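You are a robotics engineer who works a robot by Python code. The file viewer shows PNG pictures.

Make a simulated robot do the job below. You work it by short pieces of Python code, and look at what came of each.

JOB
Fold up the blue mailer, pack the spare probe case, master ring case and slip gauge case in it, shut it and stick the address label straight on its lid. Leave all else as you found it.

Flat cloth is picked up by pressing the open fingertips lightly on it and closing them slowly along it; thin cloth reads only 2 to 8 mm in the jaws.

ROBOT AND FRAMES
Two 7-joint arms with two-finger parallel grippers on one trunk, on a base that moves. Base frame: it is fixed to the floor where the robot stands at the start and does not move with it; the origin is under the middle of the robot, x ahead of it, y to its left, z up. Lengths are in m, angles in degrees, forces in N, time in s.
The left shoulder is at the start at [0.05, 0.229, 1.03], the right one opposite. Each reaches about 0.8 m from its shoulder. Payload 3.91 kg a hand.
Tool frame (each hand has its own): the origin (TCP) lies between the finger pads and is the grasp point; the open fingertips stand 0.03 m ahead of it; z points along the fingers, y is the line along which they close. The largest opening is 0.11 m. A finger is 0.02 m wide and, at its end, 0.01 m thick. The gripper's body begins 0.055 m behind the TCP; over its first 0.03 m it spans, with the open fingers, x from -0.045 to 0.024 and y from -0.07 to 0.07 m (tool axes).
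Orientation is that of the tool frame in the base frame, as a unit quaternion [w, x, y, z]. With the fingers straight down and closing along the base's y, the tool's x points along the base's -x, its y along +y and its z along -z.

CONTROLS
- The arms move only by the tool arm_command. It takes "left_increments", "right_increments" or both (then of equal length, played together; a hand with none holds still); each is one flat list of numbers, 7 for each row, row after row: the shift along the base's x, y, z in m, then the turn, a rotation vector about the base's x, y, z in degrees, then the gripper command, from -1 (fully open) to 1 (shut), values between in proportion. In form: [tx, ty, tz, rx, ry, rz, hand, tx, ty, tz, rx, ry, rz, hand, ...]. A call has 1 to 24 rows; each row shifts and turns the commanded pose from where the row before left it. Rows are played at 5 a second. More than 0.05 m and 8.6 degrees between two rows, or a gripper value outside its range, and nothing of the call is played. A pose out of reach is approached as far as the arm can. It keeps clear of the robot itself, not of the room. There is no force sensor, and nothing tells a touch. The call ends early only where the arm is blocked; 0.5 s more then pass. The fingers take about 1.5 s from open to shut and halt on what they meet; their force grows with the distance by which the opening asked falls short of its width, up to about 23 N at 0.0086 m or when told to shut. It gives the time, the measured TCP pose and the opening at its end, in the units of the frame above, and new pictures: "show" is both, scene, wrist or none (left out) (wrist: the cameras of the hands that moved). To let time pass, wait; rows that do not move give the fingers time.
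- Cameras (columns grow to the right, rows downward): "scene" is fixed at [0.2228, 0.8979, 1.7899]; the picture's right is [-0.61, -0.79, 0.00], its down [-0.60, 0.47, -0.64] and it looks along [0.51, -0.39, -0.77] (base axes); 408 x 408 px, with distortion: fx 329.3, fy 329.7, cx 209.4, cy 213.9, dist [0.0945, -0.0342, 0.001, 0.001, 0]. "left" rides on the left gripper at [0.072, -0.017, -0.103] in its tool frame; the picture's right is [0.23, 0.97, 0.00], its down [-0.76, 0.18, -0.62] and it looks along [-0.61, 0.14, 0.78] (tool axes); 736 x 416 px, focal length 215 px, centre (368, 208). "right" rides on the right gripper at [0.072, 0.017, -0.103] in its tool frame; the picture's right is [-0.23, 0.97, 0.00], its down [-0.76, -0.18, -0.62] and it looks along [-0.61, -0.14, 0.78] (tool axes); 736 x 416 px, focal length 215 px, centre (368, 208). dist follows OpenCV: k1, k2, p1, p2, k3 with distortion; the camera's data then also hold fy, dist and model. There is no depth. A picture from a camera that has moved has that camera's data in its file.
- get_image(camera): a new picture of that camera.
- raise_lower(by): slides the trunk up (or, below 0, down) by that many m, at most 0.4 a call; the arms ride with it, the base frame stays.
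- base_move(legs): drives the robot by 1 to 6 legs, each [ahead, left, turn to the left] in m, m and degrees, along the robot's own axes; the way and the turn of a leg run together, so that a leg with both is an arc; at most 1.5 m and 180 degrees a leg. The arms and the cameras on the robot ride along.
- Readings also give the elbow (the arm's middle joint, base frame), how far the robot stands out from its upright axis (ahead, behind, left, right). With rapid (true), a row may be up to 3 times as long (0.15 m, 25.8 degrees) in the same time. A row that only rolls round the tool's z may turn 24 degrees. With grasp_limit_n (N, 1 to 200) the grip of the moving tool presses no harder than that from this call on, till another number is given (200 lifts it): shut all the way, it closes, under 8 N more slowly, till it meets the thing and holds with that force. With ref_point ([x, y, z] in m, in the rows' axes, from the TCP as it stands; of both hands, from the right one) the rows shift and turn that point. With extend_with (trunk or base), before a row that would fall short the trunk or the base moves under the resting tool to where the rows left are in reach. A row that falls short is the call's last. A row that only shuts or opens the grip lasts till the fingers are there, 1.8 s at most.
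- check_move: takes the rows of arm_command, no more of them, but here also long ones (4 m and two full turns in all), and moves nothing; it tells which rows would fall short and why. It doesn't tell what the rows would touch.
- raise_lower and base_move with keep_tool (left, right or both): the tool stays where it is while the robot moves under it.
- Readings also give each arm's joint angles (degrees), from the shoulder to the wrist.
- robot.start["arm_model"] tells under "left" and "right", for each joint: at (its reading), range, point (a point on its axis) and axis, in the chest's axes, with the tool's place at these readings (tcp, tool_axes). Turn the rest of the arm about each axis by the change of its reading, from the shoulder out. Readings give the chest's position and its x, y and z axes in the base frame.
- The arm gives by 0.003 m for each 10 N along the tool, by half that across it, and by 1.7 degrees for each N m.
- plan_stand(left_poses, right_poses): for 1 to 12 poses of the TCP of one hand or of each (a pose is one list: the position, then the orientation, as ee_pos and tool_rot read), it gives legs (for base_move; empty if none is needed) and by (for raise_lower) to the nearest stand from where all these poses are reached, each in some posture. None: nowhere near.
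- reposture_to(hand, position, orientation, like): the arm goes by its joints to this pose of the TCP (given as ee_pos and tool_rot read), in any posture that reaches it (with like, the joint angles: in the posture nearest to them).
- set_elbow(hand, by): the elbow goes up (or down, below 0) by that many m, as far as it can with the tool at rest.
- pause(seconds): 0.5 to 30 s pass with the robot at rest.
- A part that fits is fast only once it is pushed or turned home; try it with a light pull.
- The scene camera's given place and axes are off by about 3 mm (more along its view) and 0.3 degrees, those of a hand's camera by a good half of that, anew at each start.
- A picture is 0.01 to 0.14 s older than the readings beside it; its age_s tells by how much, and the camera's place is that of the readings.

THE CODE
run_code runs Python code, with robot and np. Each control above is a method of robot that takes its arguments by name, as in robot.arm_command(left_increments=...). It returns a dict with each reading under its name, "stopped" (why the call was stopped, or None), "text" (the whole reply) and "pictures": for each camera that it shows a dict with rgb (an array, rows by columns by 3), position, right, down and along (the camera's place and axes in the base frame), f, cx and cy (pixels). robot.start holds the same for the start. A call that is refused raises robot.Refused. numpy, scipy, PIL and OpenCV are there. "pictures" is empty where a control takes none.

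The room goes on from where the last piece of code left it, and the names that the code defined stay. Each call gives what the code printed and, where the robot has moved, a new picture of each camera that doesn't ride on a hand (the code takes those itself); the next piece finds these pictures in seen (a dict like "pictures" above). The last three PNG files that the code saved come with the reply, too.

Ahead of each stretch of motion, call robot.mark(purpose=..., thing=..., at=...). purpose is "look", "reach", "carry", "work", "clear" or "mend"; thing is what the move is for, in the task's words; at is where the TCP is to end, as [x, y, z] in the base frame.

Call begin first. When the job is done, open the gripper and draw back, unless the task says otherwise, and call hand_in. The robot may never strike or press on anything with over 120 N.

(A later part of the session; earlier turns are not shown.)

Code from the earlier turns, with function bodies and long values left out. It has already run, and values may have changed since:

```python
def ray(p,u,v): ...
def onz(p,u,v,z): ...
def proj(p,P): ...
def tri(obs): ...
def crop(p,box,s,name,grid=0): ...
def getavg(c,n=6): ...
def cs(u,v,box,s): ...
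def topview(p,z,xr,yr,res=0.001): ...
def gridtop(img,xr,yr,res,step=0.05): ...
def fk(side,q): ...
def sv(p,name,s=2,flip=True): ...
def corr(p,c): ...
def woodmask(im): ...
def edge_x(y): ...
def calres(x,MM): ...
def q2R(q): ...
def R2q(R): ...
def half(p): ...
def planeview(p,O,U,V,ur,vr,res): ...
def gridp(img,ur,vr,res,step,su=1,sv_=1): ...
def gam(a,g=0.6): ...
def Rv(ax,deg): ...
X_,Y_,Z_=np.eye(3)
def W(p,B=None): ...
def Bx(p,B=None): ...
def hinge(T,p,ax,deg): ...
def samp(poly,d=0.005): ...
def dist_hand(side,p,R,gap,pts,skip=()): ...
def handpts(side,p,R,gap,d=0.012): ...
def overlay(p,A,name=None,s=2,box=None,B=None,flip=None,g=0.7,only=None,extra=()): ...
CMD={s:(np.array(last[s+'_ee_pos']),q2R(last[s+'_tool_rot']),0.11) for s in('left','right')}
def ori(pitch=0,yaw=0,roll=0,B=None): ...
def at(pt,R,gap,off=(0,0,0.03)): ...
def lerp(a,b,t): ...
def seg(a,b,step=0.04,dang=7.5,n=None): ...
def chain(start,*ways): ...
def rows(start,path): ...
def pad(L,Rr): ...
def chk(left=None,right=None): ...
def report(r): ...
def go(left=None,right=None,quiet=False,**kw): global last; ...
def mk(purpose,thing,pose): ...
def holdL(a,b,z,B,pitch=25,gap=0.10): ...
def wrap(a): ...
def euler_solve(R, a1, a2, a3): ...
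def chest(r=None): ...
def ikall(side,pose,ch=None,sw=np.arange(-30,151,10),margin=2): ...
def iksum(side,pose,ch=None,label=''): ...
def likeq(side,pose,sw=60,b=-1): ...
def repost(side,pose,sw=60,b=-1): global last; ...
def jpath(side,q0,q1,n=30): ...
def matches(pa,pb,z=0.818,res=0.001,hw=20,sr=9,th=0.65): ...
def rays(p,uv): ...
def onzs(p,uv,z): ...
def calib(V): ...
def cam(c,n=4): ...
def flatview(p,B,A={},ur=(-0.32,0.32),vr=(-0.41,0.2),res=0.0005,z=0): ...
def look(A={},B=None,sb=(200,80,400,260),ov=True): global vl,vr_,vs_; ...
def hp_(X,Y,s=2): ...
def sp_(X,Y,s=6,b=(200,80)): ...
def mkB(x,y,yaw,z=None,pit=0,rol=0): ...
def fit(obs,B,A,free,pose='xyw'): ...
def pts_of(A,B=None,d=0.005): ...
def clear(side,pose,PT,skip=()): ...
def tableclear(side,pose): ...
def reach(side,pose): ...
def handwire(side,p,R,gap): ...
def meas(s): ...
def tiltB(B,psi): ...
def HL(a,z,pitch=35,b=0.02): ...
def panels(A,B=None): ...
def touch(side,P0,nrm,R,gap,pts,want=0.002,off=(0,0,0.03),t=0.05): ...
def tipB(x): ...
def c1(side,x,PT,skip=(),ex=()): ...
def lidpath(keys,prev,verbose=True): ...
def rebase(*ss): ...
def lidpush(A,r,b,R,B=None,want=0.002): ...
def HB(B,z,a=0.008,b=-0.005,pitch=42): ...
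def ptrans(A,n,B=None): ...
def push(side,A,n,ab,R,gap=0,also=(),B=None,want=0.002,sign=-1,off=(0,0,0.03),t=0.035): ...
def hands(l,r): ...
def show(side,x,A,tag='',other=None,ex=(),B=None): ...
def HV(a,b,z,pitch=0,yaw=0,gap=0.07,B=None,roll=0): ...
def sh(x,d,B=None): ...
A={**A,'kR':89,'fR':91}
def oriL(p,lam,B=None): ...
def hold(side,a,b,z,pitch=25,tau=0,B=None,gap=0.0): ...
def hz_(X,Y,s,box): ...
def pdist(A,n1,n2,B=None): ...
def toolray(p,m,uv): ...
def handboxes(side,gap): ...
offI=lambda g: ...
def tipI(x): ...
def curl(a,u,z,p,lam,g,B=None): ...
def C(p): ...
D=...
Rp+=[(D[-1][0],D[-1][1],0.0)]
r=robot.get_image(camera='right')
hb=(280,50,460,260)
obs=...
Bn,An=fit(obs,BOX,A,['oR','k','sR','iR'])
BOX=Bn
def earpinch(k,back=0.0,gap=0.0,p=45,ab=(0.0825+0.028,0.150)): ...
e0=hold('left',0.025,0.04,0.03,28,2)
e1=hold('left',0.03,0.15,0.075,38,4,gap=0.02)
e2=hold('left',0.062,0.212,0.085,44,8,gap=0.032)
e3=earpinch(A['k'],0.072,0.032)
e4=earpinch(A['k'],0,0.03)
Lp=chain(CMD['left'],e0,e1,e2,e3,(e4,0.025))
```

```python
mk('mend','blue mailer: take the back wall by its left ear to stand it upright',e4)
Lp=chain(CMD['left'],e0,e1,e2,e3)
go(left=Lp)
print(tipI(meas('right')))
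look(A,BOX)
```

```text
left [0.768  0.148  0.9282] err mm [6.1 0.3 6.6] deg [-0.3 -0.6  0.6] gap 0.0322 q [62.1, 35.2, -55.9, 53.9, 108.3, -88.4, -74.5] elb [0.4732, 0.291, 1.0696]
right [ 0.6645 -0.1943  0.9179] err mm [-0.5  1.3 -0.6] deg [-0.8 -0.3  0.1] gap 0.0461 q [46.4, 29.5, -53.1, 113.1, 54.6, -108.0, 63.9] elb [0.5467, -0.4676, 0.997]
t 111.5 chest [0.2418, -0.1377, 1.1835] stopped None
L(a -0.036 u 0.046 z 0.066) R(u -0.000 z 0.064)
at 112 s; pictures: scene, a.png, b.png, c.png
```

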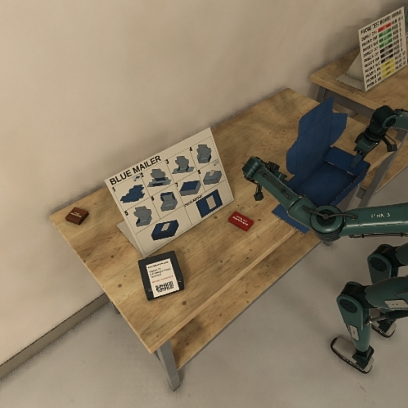

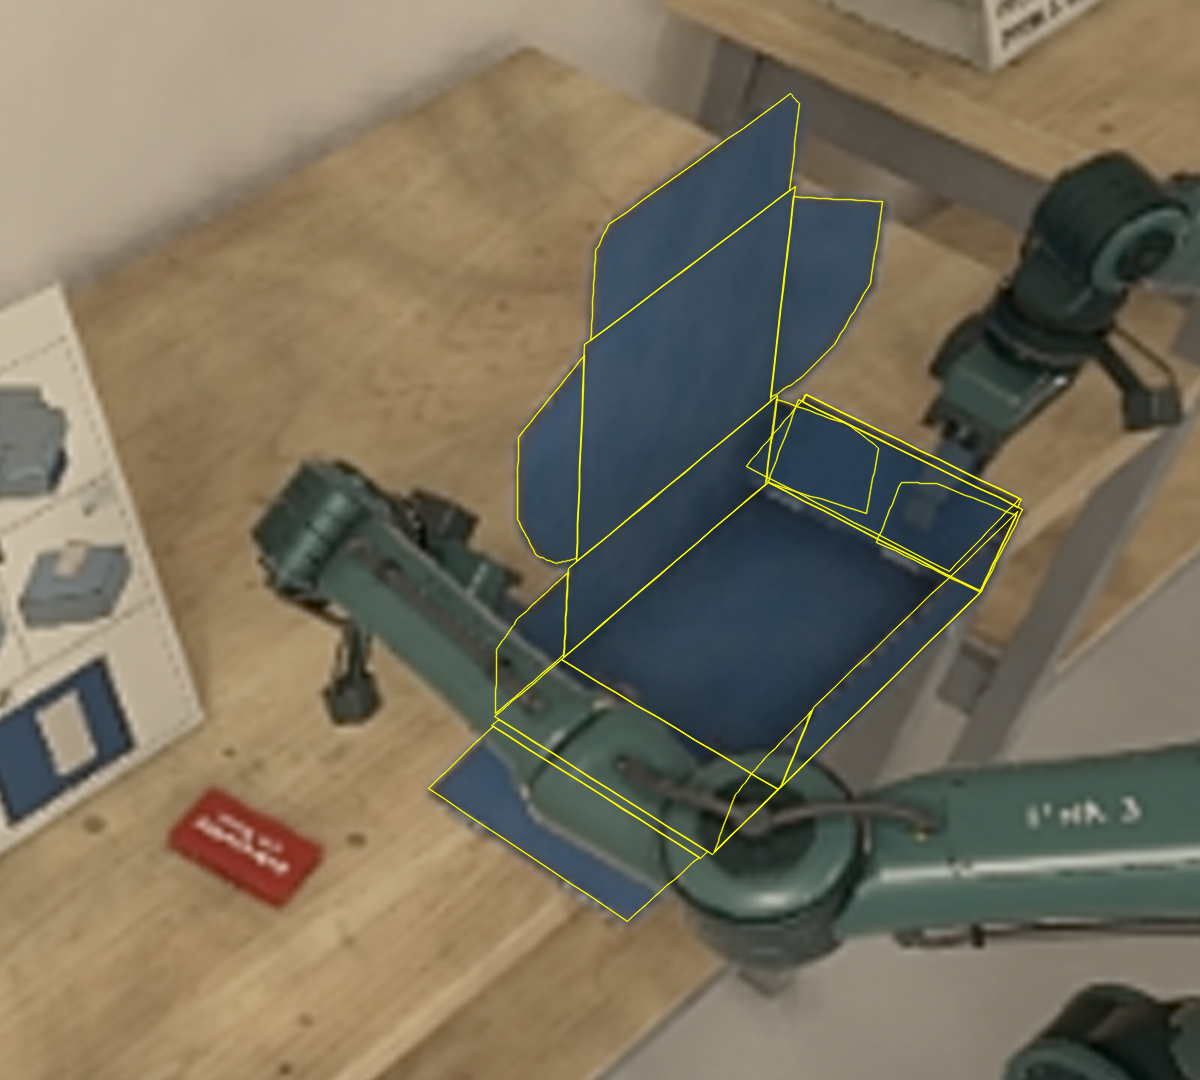

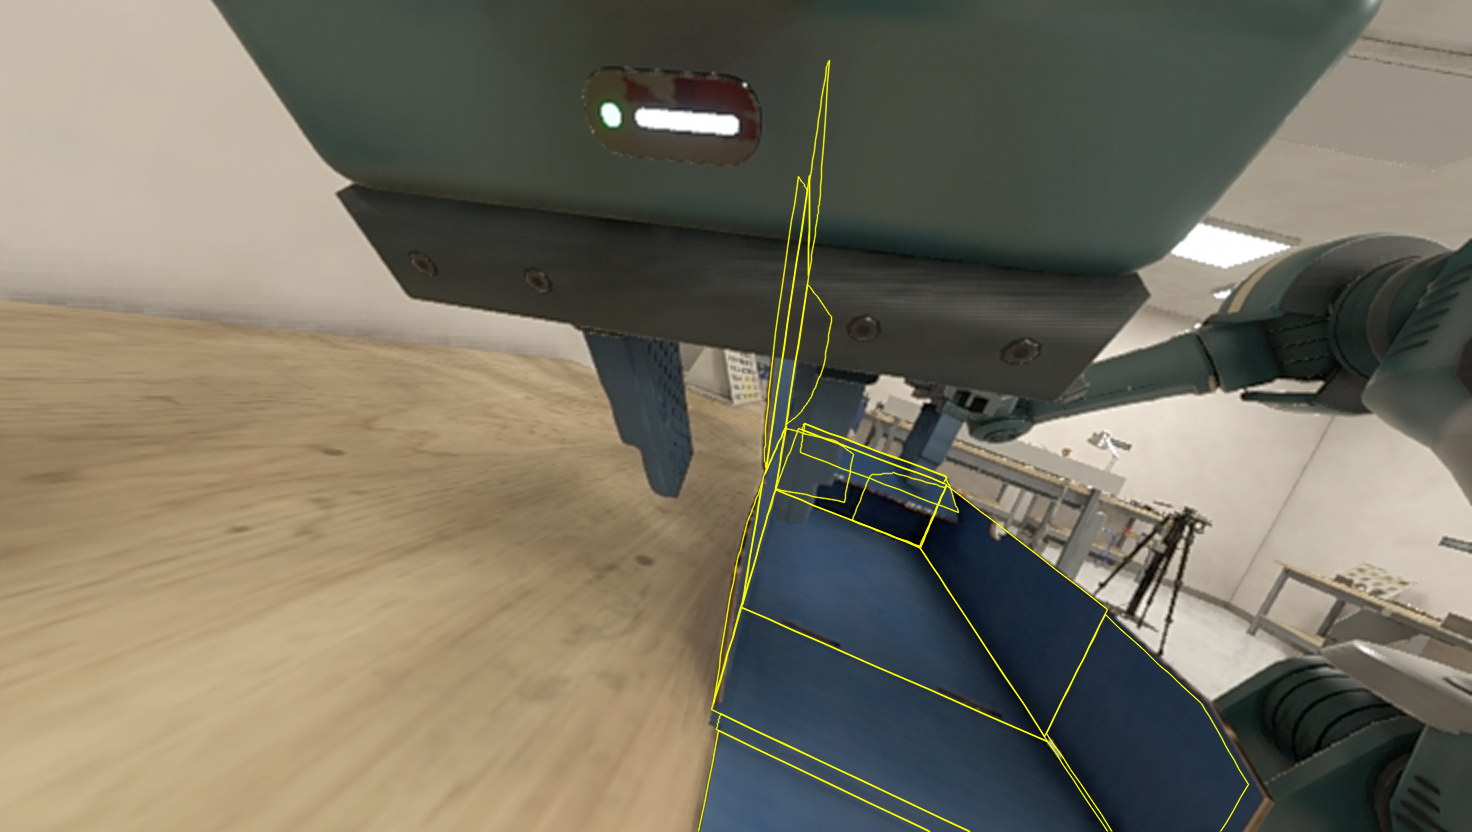

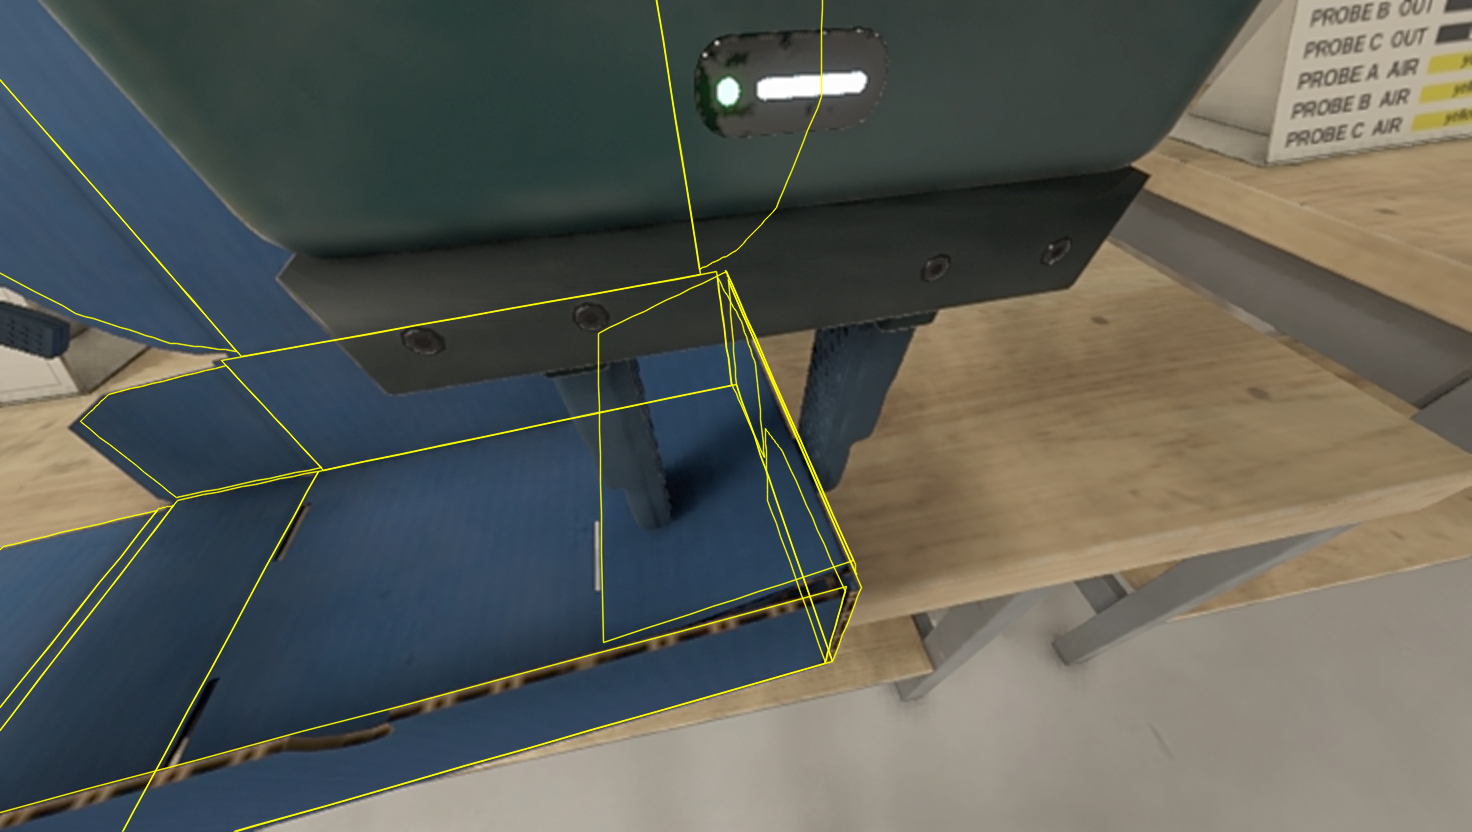

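```python
rebase('left')
vl=cam('left',12)
overlay(vl,None,'b.png',10,(235,130,365,230),flip=2,g=0.45)
overlay(vl,A,'c.png',10,(235,130,365,230),flip=2,g=0.45)
vs_=cam('scene',12)
overlay(vs_,None,'a.png',14,(310,130,385,195),g=0.5)
```

```text
at 112 s; pictures: b.png, c.png, a.png
```

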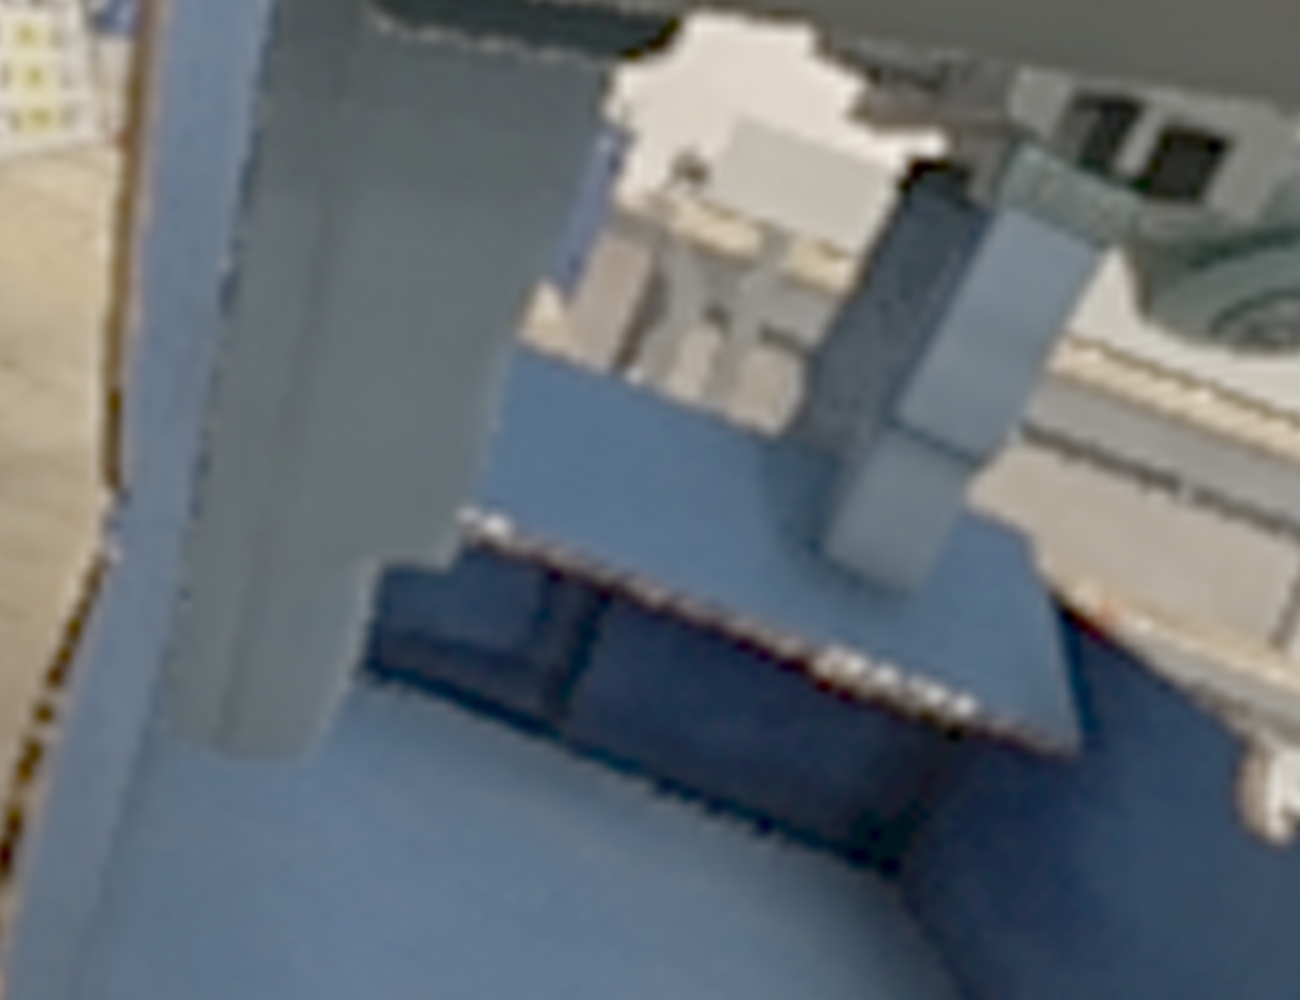

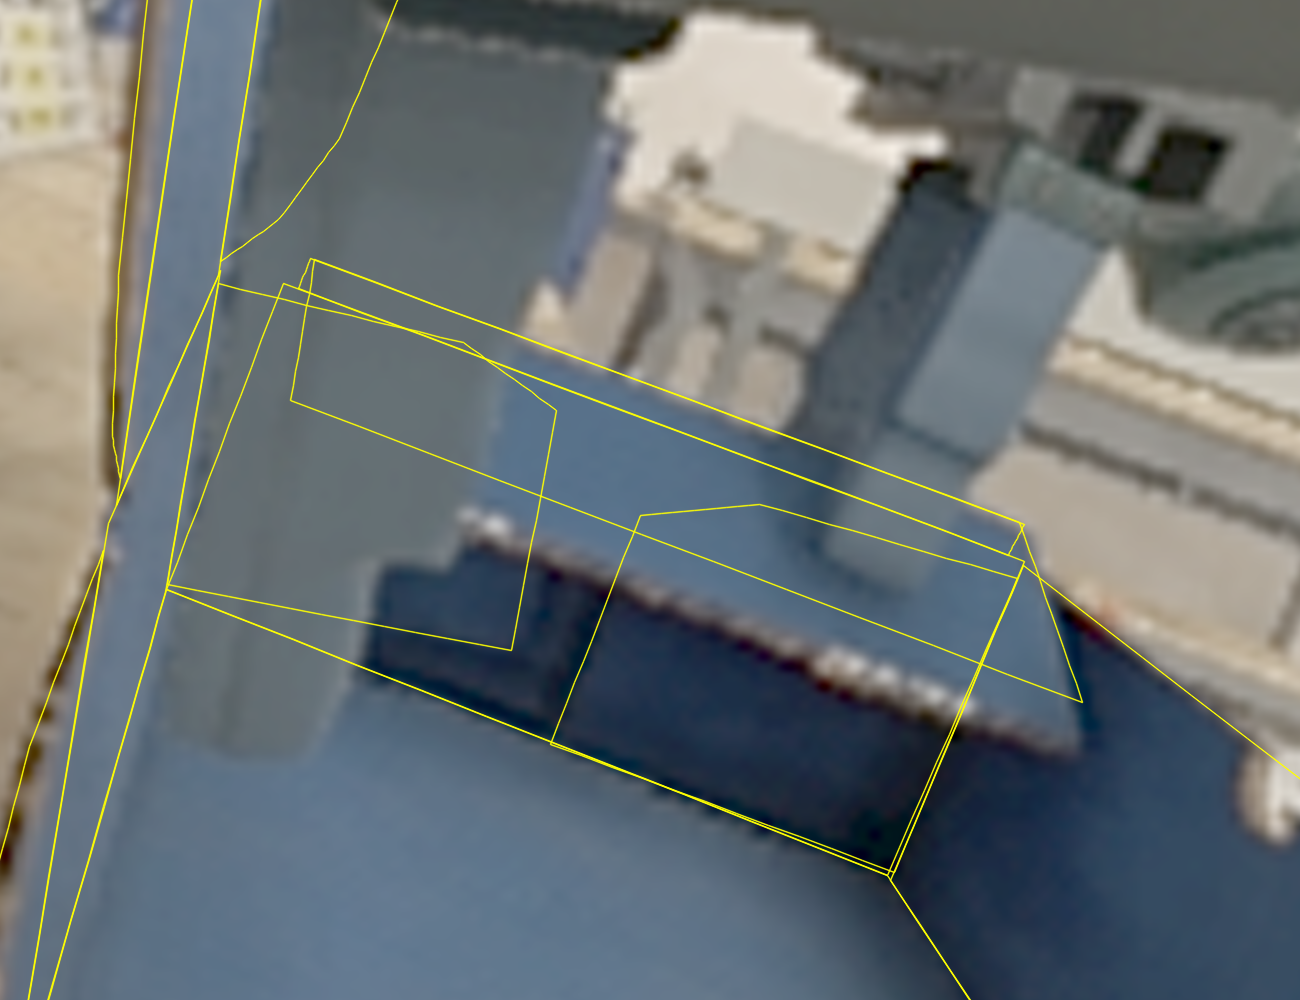

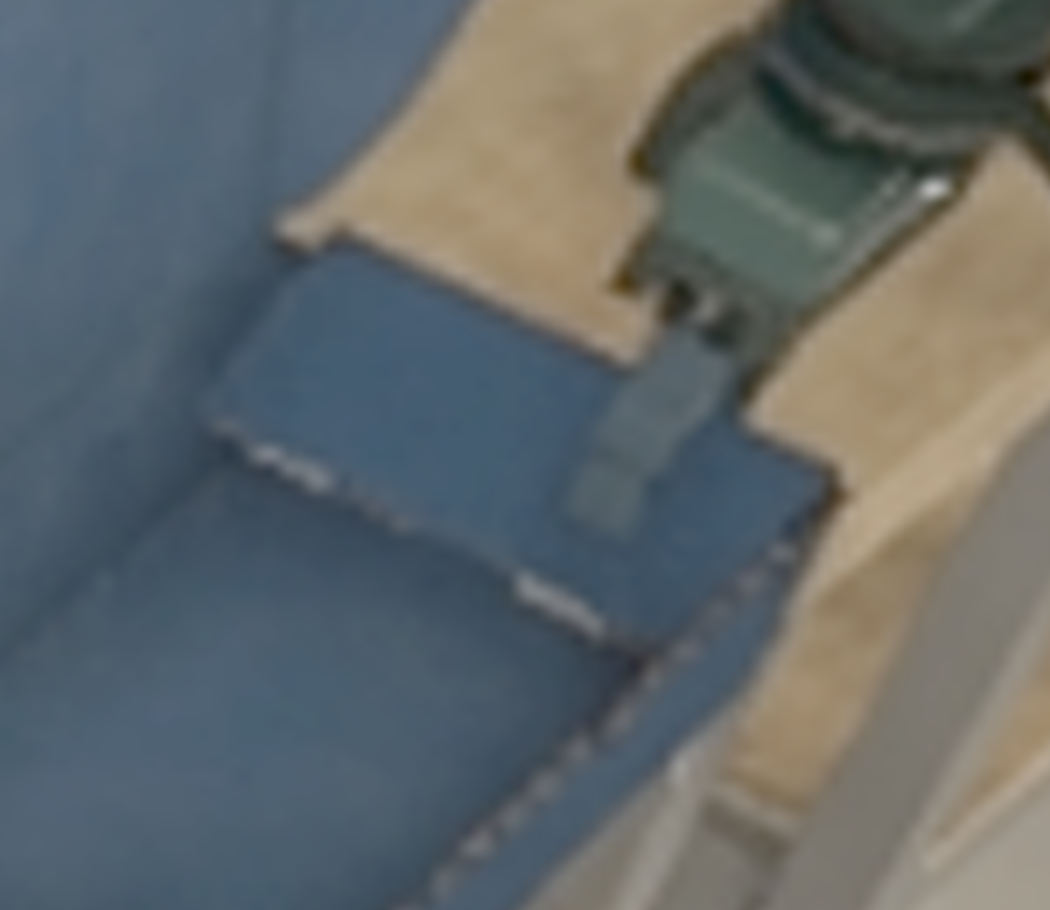

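```python
e4=earpinch(79.2,0,0.02)
Lp=chain(CMD['left'],(earpinch(79.2,0.045,0.03),0.03),(e4,0.025))+[(e4[0],e4[1],0.0)]
go(left=Lp)
print(tipI(meas('right')))
rl=curl(-0.036,0.052,0.081,8,12,.056)
print(tipI(rl))
mk('mend','blue mailer: stand the back wall upright so its ear drops',earpinch(90))
Rp=seg((CMD['right'][0],CMD['right'][1],0.048),rl,n=3)
Lp=[CMD['left']]*3+[earpinch(k) for k in(82,85,88,90)]
go(left=Lp,right=Rp);A.update(k=90,sR=25,iR=68)
print(tipI(meas('right')))
look(A,BOX)
```

```text
left [0.7593 0.0962 0.8732] err mm [0.4 0.2 1.6] deg [ 0.4  0.3 -0. ] gap 0.0024 q [56.3, 31.3, -57.2, 56.9, 105.1, -81.5, -73.0] elb [0.4733, 0.2727, 1.0395]
right [ 0.6641 -0.1944  0.9156] err mm [-0.9  1.2 -2.9] deg [-0.8 -0.3 -0. ] gap 0.0455 q [46.3, 29.5, -53.2, 113.0, 54.4, -107.8, 63.9] elb [0.5441, -0.4651, 0.9985]
t 114.3 chest [0.2418, -0.1379, 1.1835] stopped None
L(a -0.037 u 0.045 z 0.064) R(u -0.000 z 0.061)
L(a -0.036 u 0.052 z 0.081) R(u -0.003 z 0.069)
left [0.7497 0.0962 0.8736] err mm [-0.1  1.4  1.1] deg [0.1 0.7 0.7] gap 0.0024 q [52.3, 38.1, -57.2, 70.3, 103.6, -70.9, -73.8] elb [0.4422, 0.2998, 1.0322]
right [ 0.6631 -0.197   0.9254] err mm [-0.4  0.3 -2.1] deg [-0.8 -0.3 -0.3] gap 0.0565 q [43.8, 34.5, -49.6, 117.9, 57.2, -100.0, 64.0] elb [0.5328, -0.496, 1.0004]
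t 116.0 chest [0.242, -0.1393, 1.1809] stopped None
L(a -0.036 u 0.052 z 0.078) R(u -0.003 z 0.068)
at 116 s; pictures: scene, a.png, b.png, c.png
```

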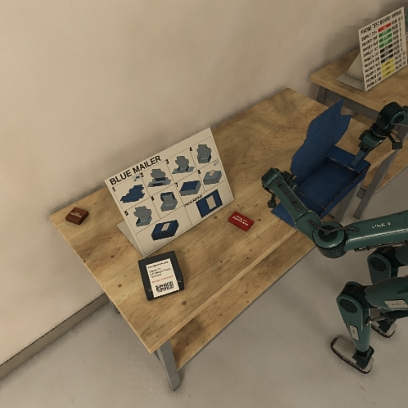

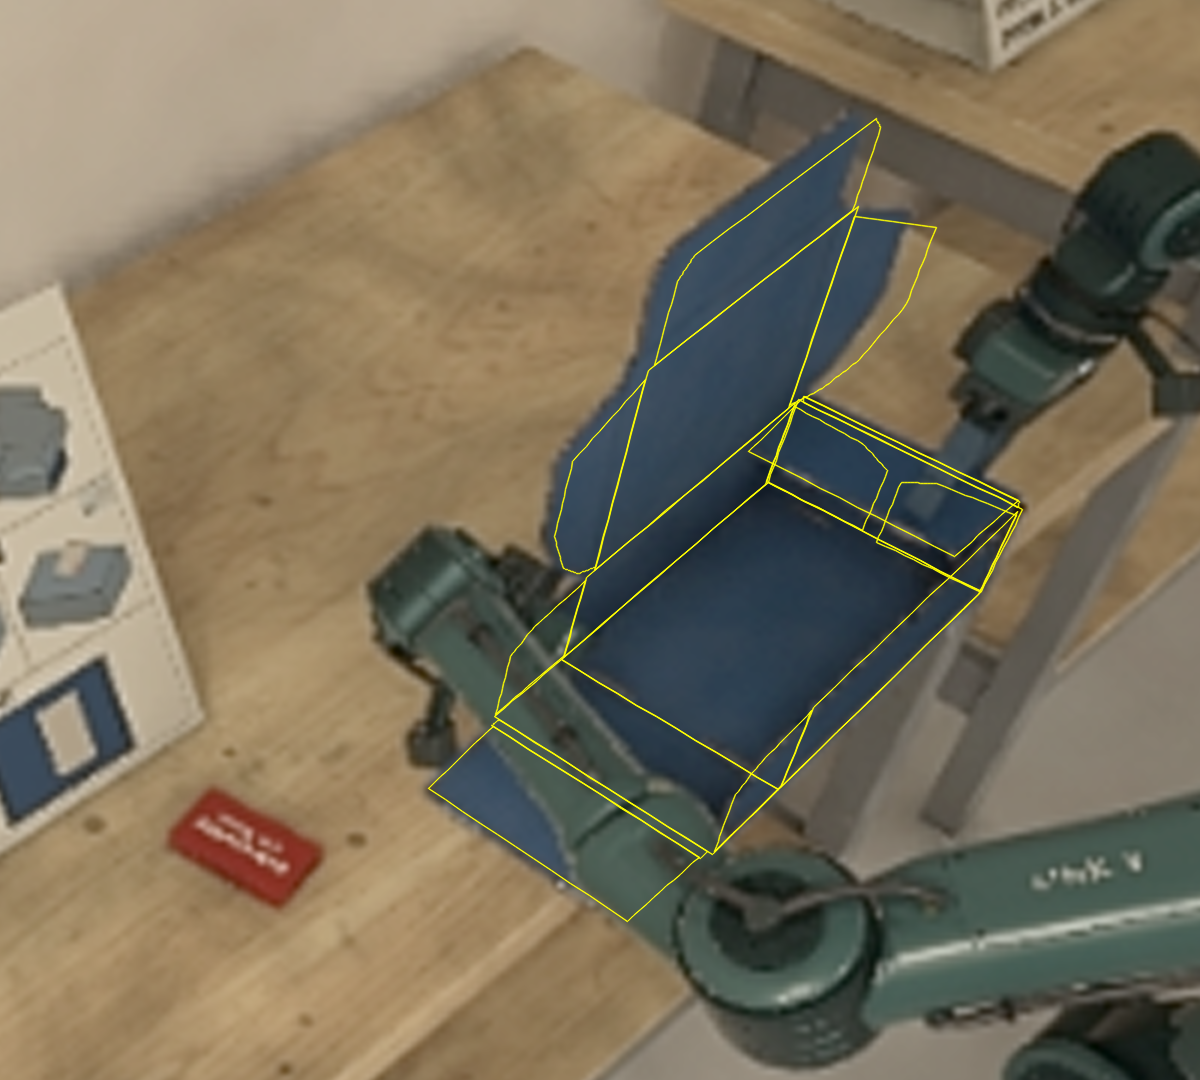

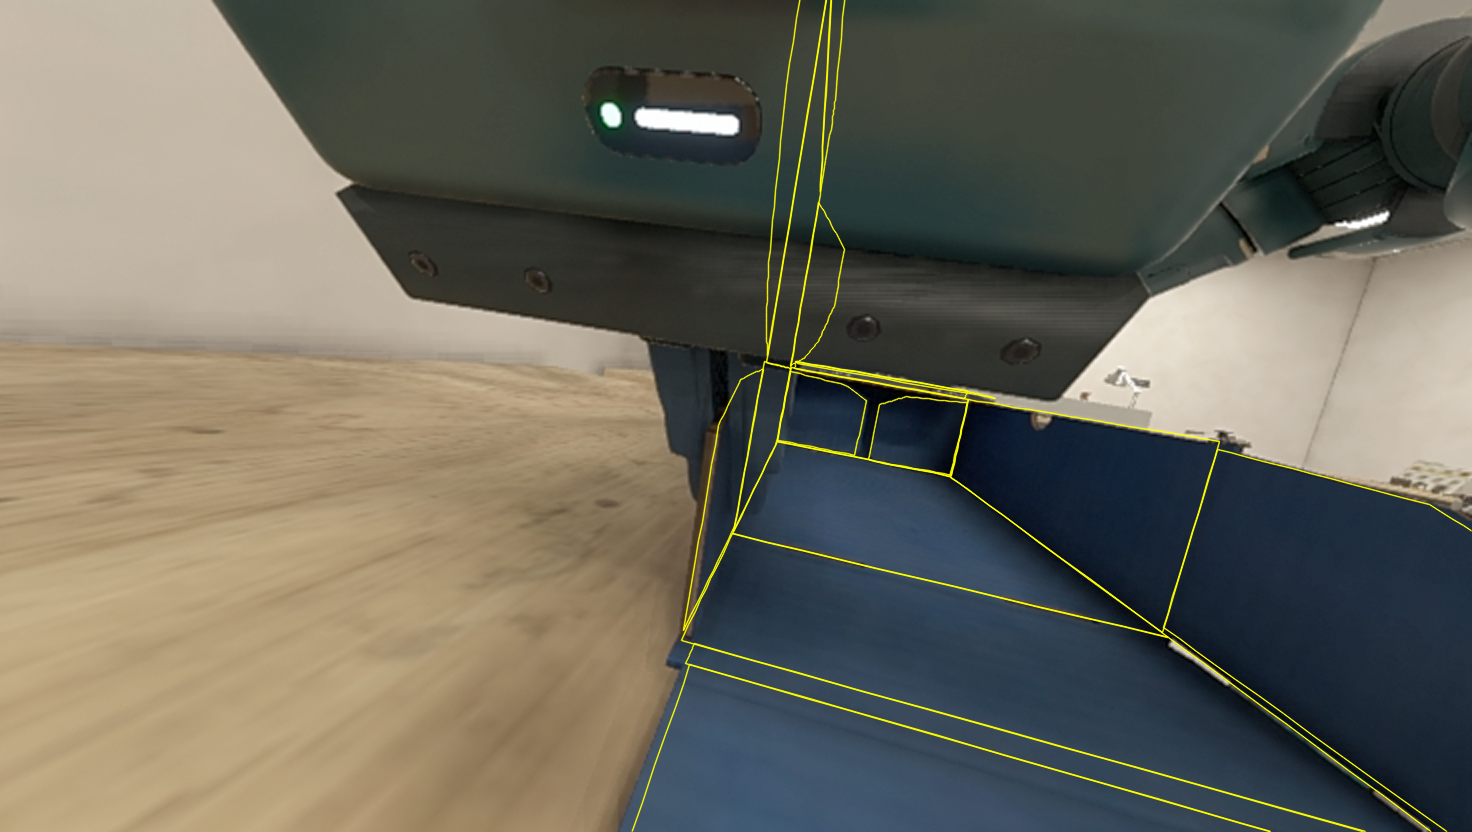

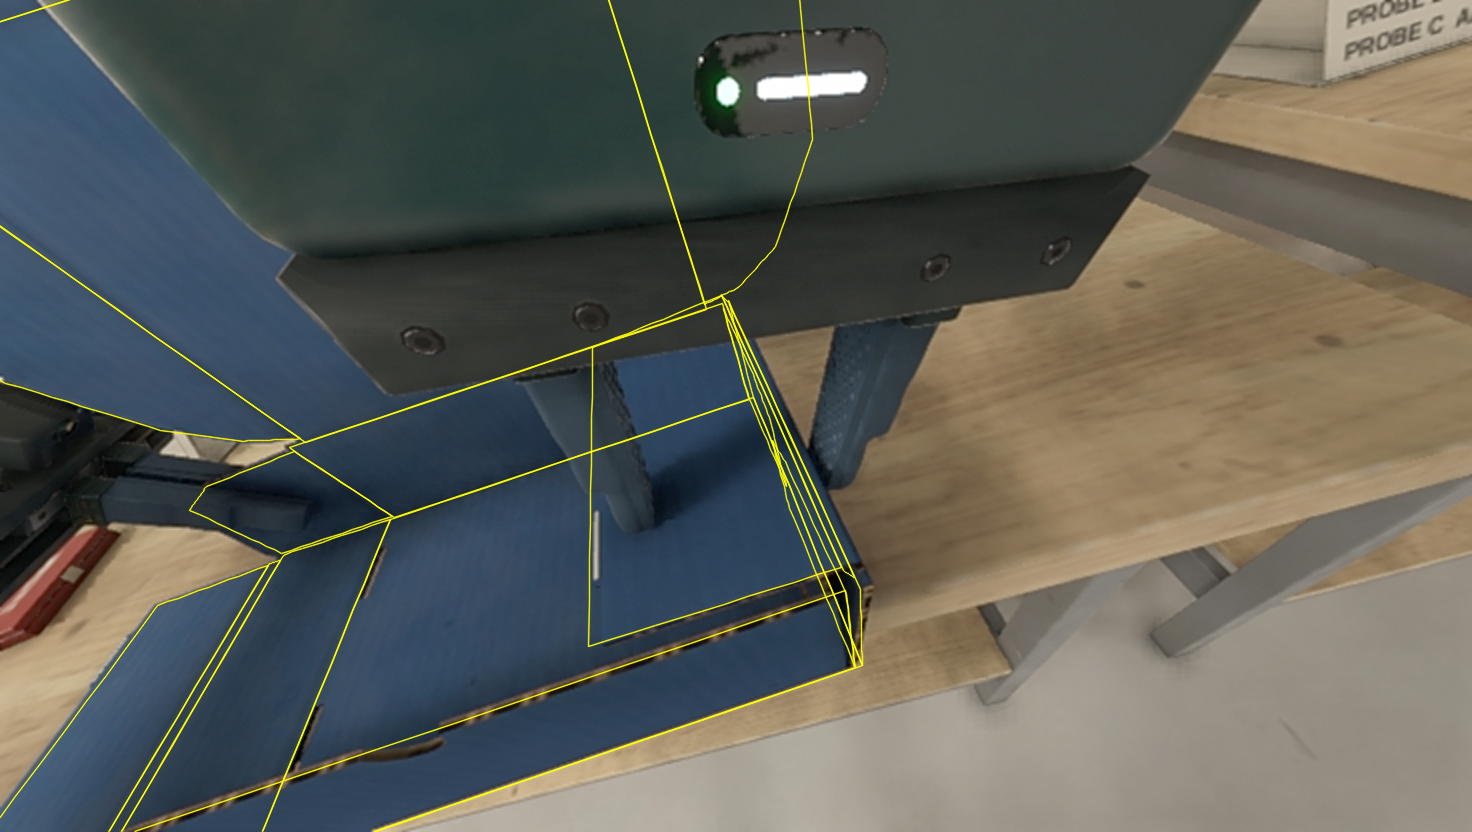

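```python
D=[curl(-0.036,0.051,0.069,7,7,.053),curl(-0.036,0.047,0.056,6,3,.0485)]
for x in D: print(tipI(x))
mk('work','blue mailer: press the right inner wall down',D[-1])
go(right=chain(CMD['right'],*[(x,0.006) for x in D]));A.update(sR=60,iR=62)
print(tipI(meas('right')))
look(A,BOX)
```

```text
L(a -0.036 u 0.051 z 0.069) R(u -0.002 z 0.063)
L(a -0.036 u 0.047 z 0.056) R(u -0.001 z 0.053)
left [0.7498 0.098  0.8729] err mm [0.  3.2 0.4] deg [0.3 0.2 0.1] gap 0.0024 q [52.4, 38.1, -57.2, 70.2, 103.5, -70.9, -74.5] elb [0.4422, 0.2998, 1.0322]
right [ 0.6648 -0.1928  0.9062] err mm [ 0.7  1.6 -1.6] deg [-0.7 -0.1 -0.2] gap 0.0489 q [48.8, 31.5, -58.4, 113.3, 55.0, -103.9, 66.3] elb [0.5512, -0.4771, 1.0126]
t 117.3 chest [0.2418, -0.1391, 1.1814] stopped None
L(a -0.035 u 0.048 z 0.054) R(u -0.001 z 0.052)
at 117 s; pictures: scene, a.png, b.png, c.png
```

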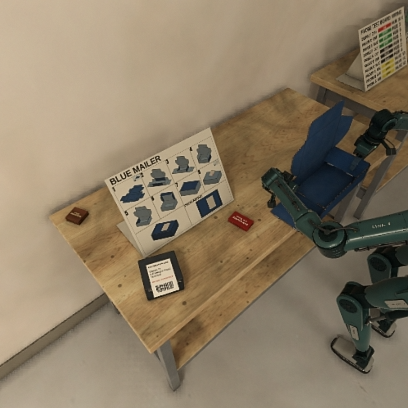

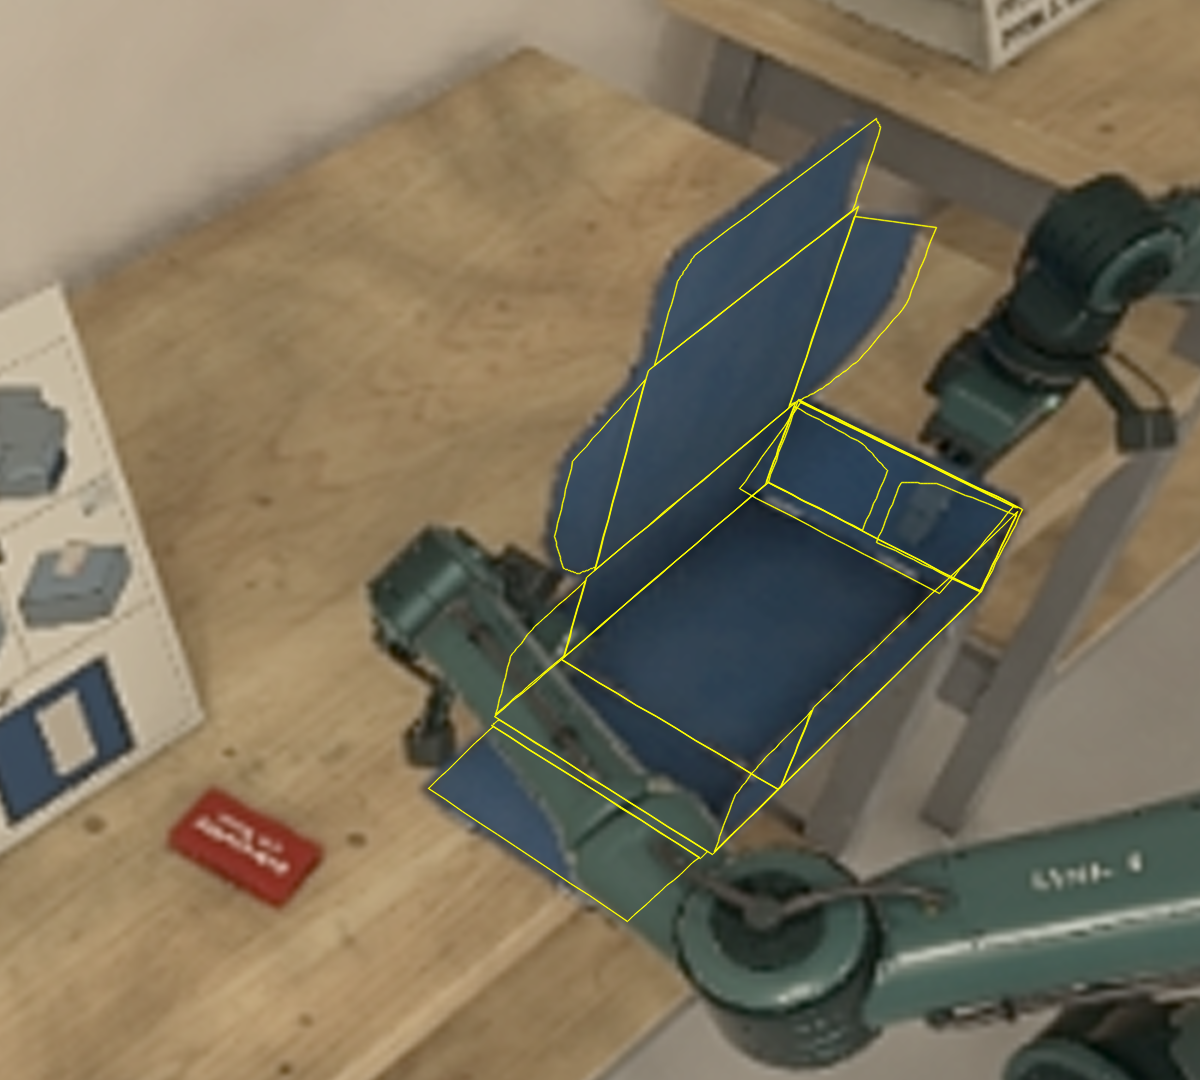

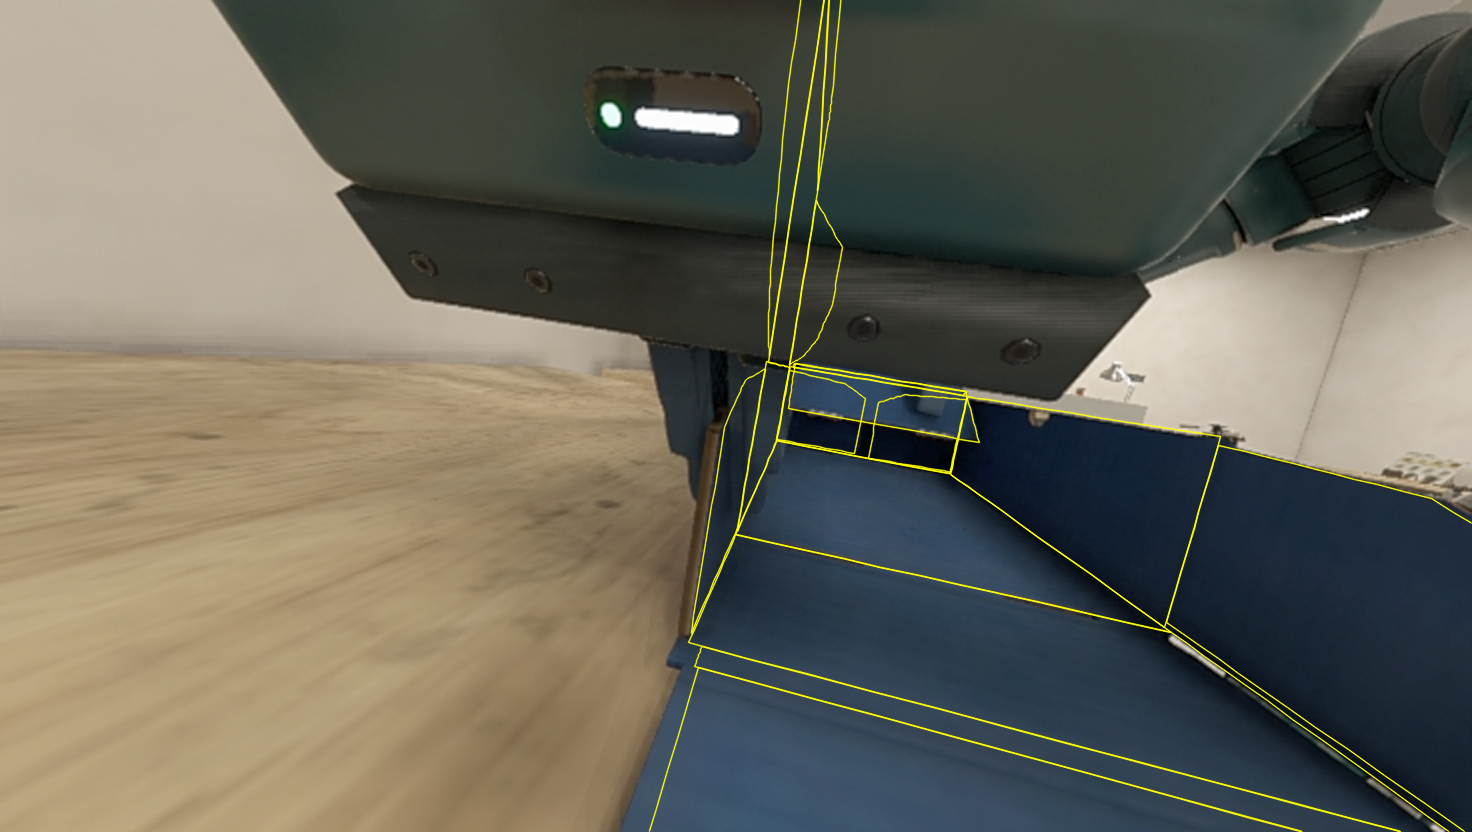

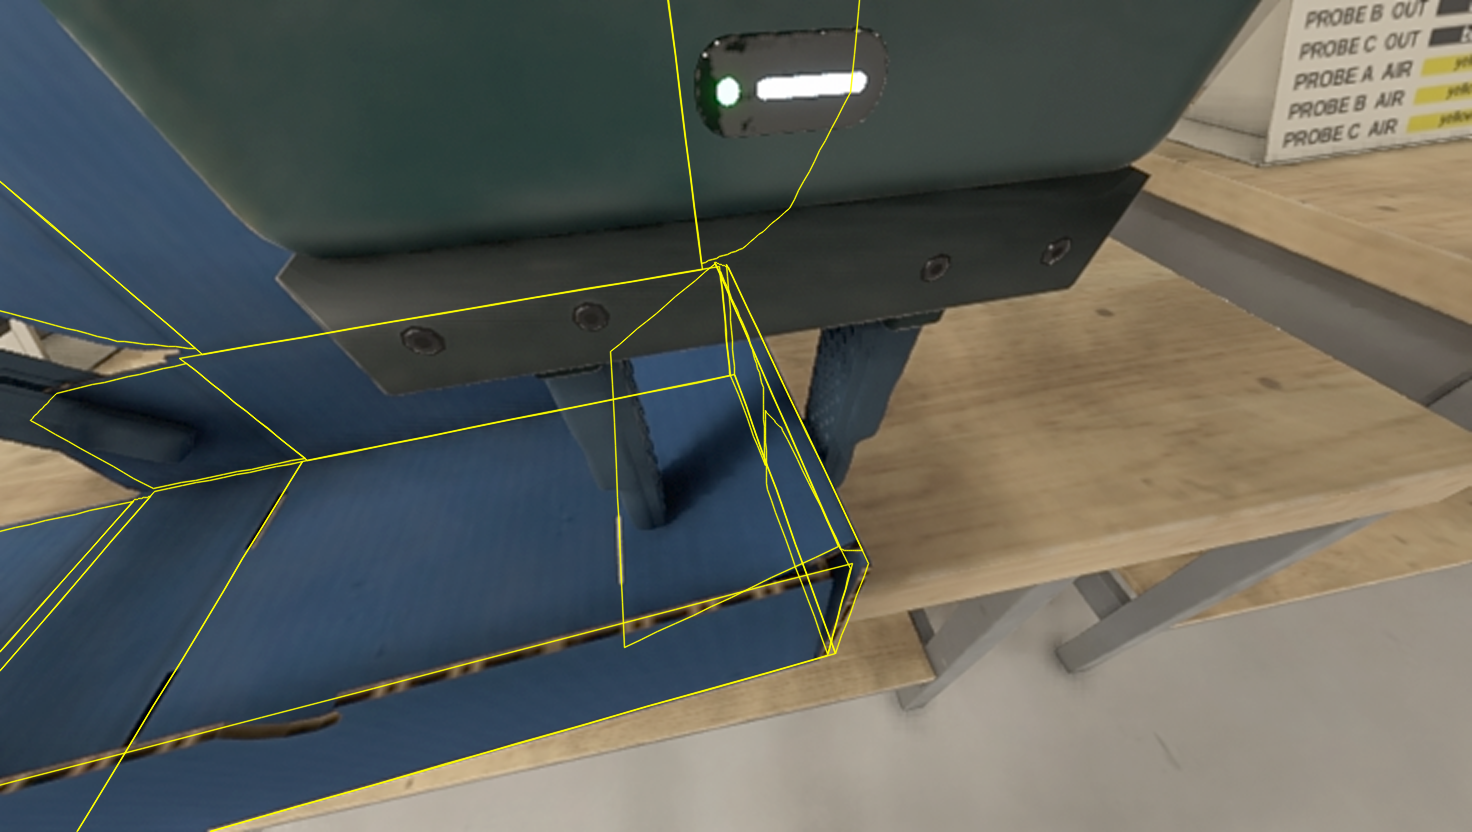

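```python
D=[curl(-0.036,0.042,0.044,5,1,.042),curl(-0.036,0.034,0.033,4,0,.0335)]
for x in D: print(tipI(x))
go(right=chain(CMD['right'],*[(x,0.007) for x in D]));A.update(sR=76,iR=74)
print(tipI(meas('right')))
look(A,BOX)
```

```text
L(a -0.036 u 0.042 z 0.044) R(u 0.000 z 0.043)
L(a -0.036 u 0.034 z 0.033) R(u 0.001 z 0.033)
left [0.7503 0.0981 0.8729] err mm [0.5 3.3 0.4] deg [0.3 0.6 0.5] gap 0.0026 q [52.5, 38.0, -57.3, 70.0, 103.5, -71.1, -74.1] elb [0.4422, 0.2986, 1.0342]
right [ 0.6647 -0.1952  0.8886] err mm [-1.   3.   2.4] deg [ 0.1 -0.2 -0.1] gap 0.0337 q [48.3, 30.8, -60.0, 110.5, 54.1, -104.0, 65.1] elb [0.5485, -0.4698, 1.0051]
t 118.5 chest [0.2403, -0.1378, 1.1823] stopped None
L(a -0.036 u 0.037 z 0.035) R(u 0.004 z 0.035)
at 119 s; pictures: scene, a.png, b.png, c.png
```

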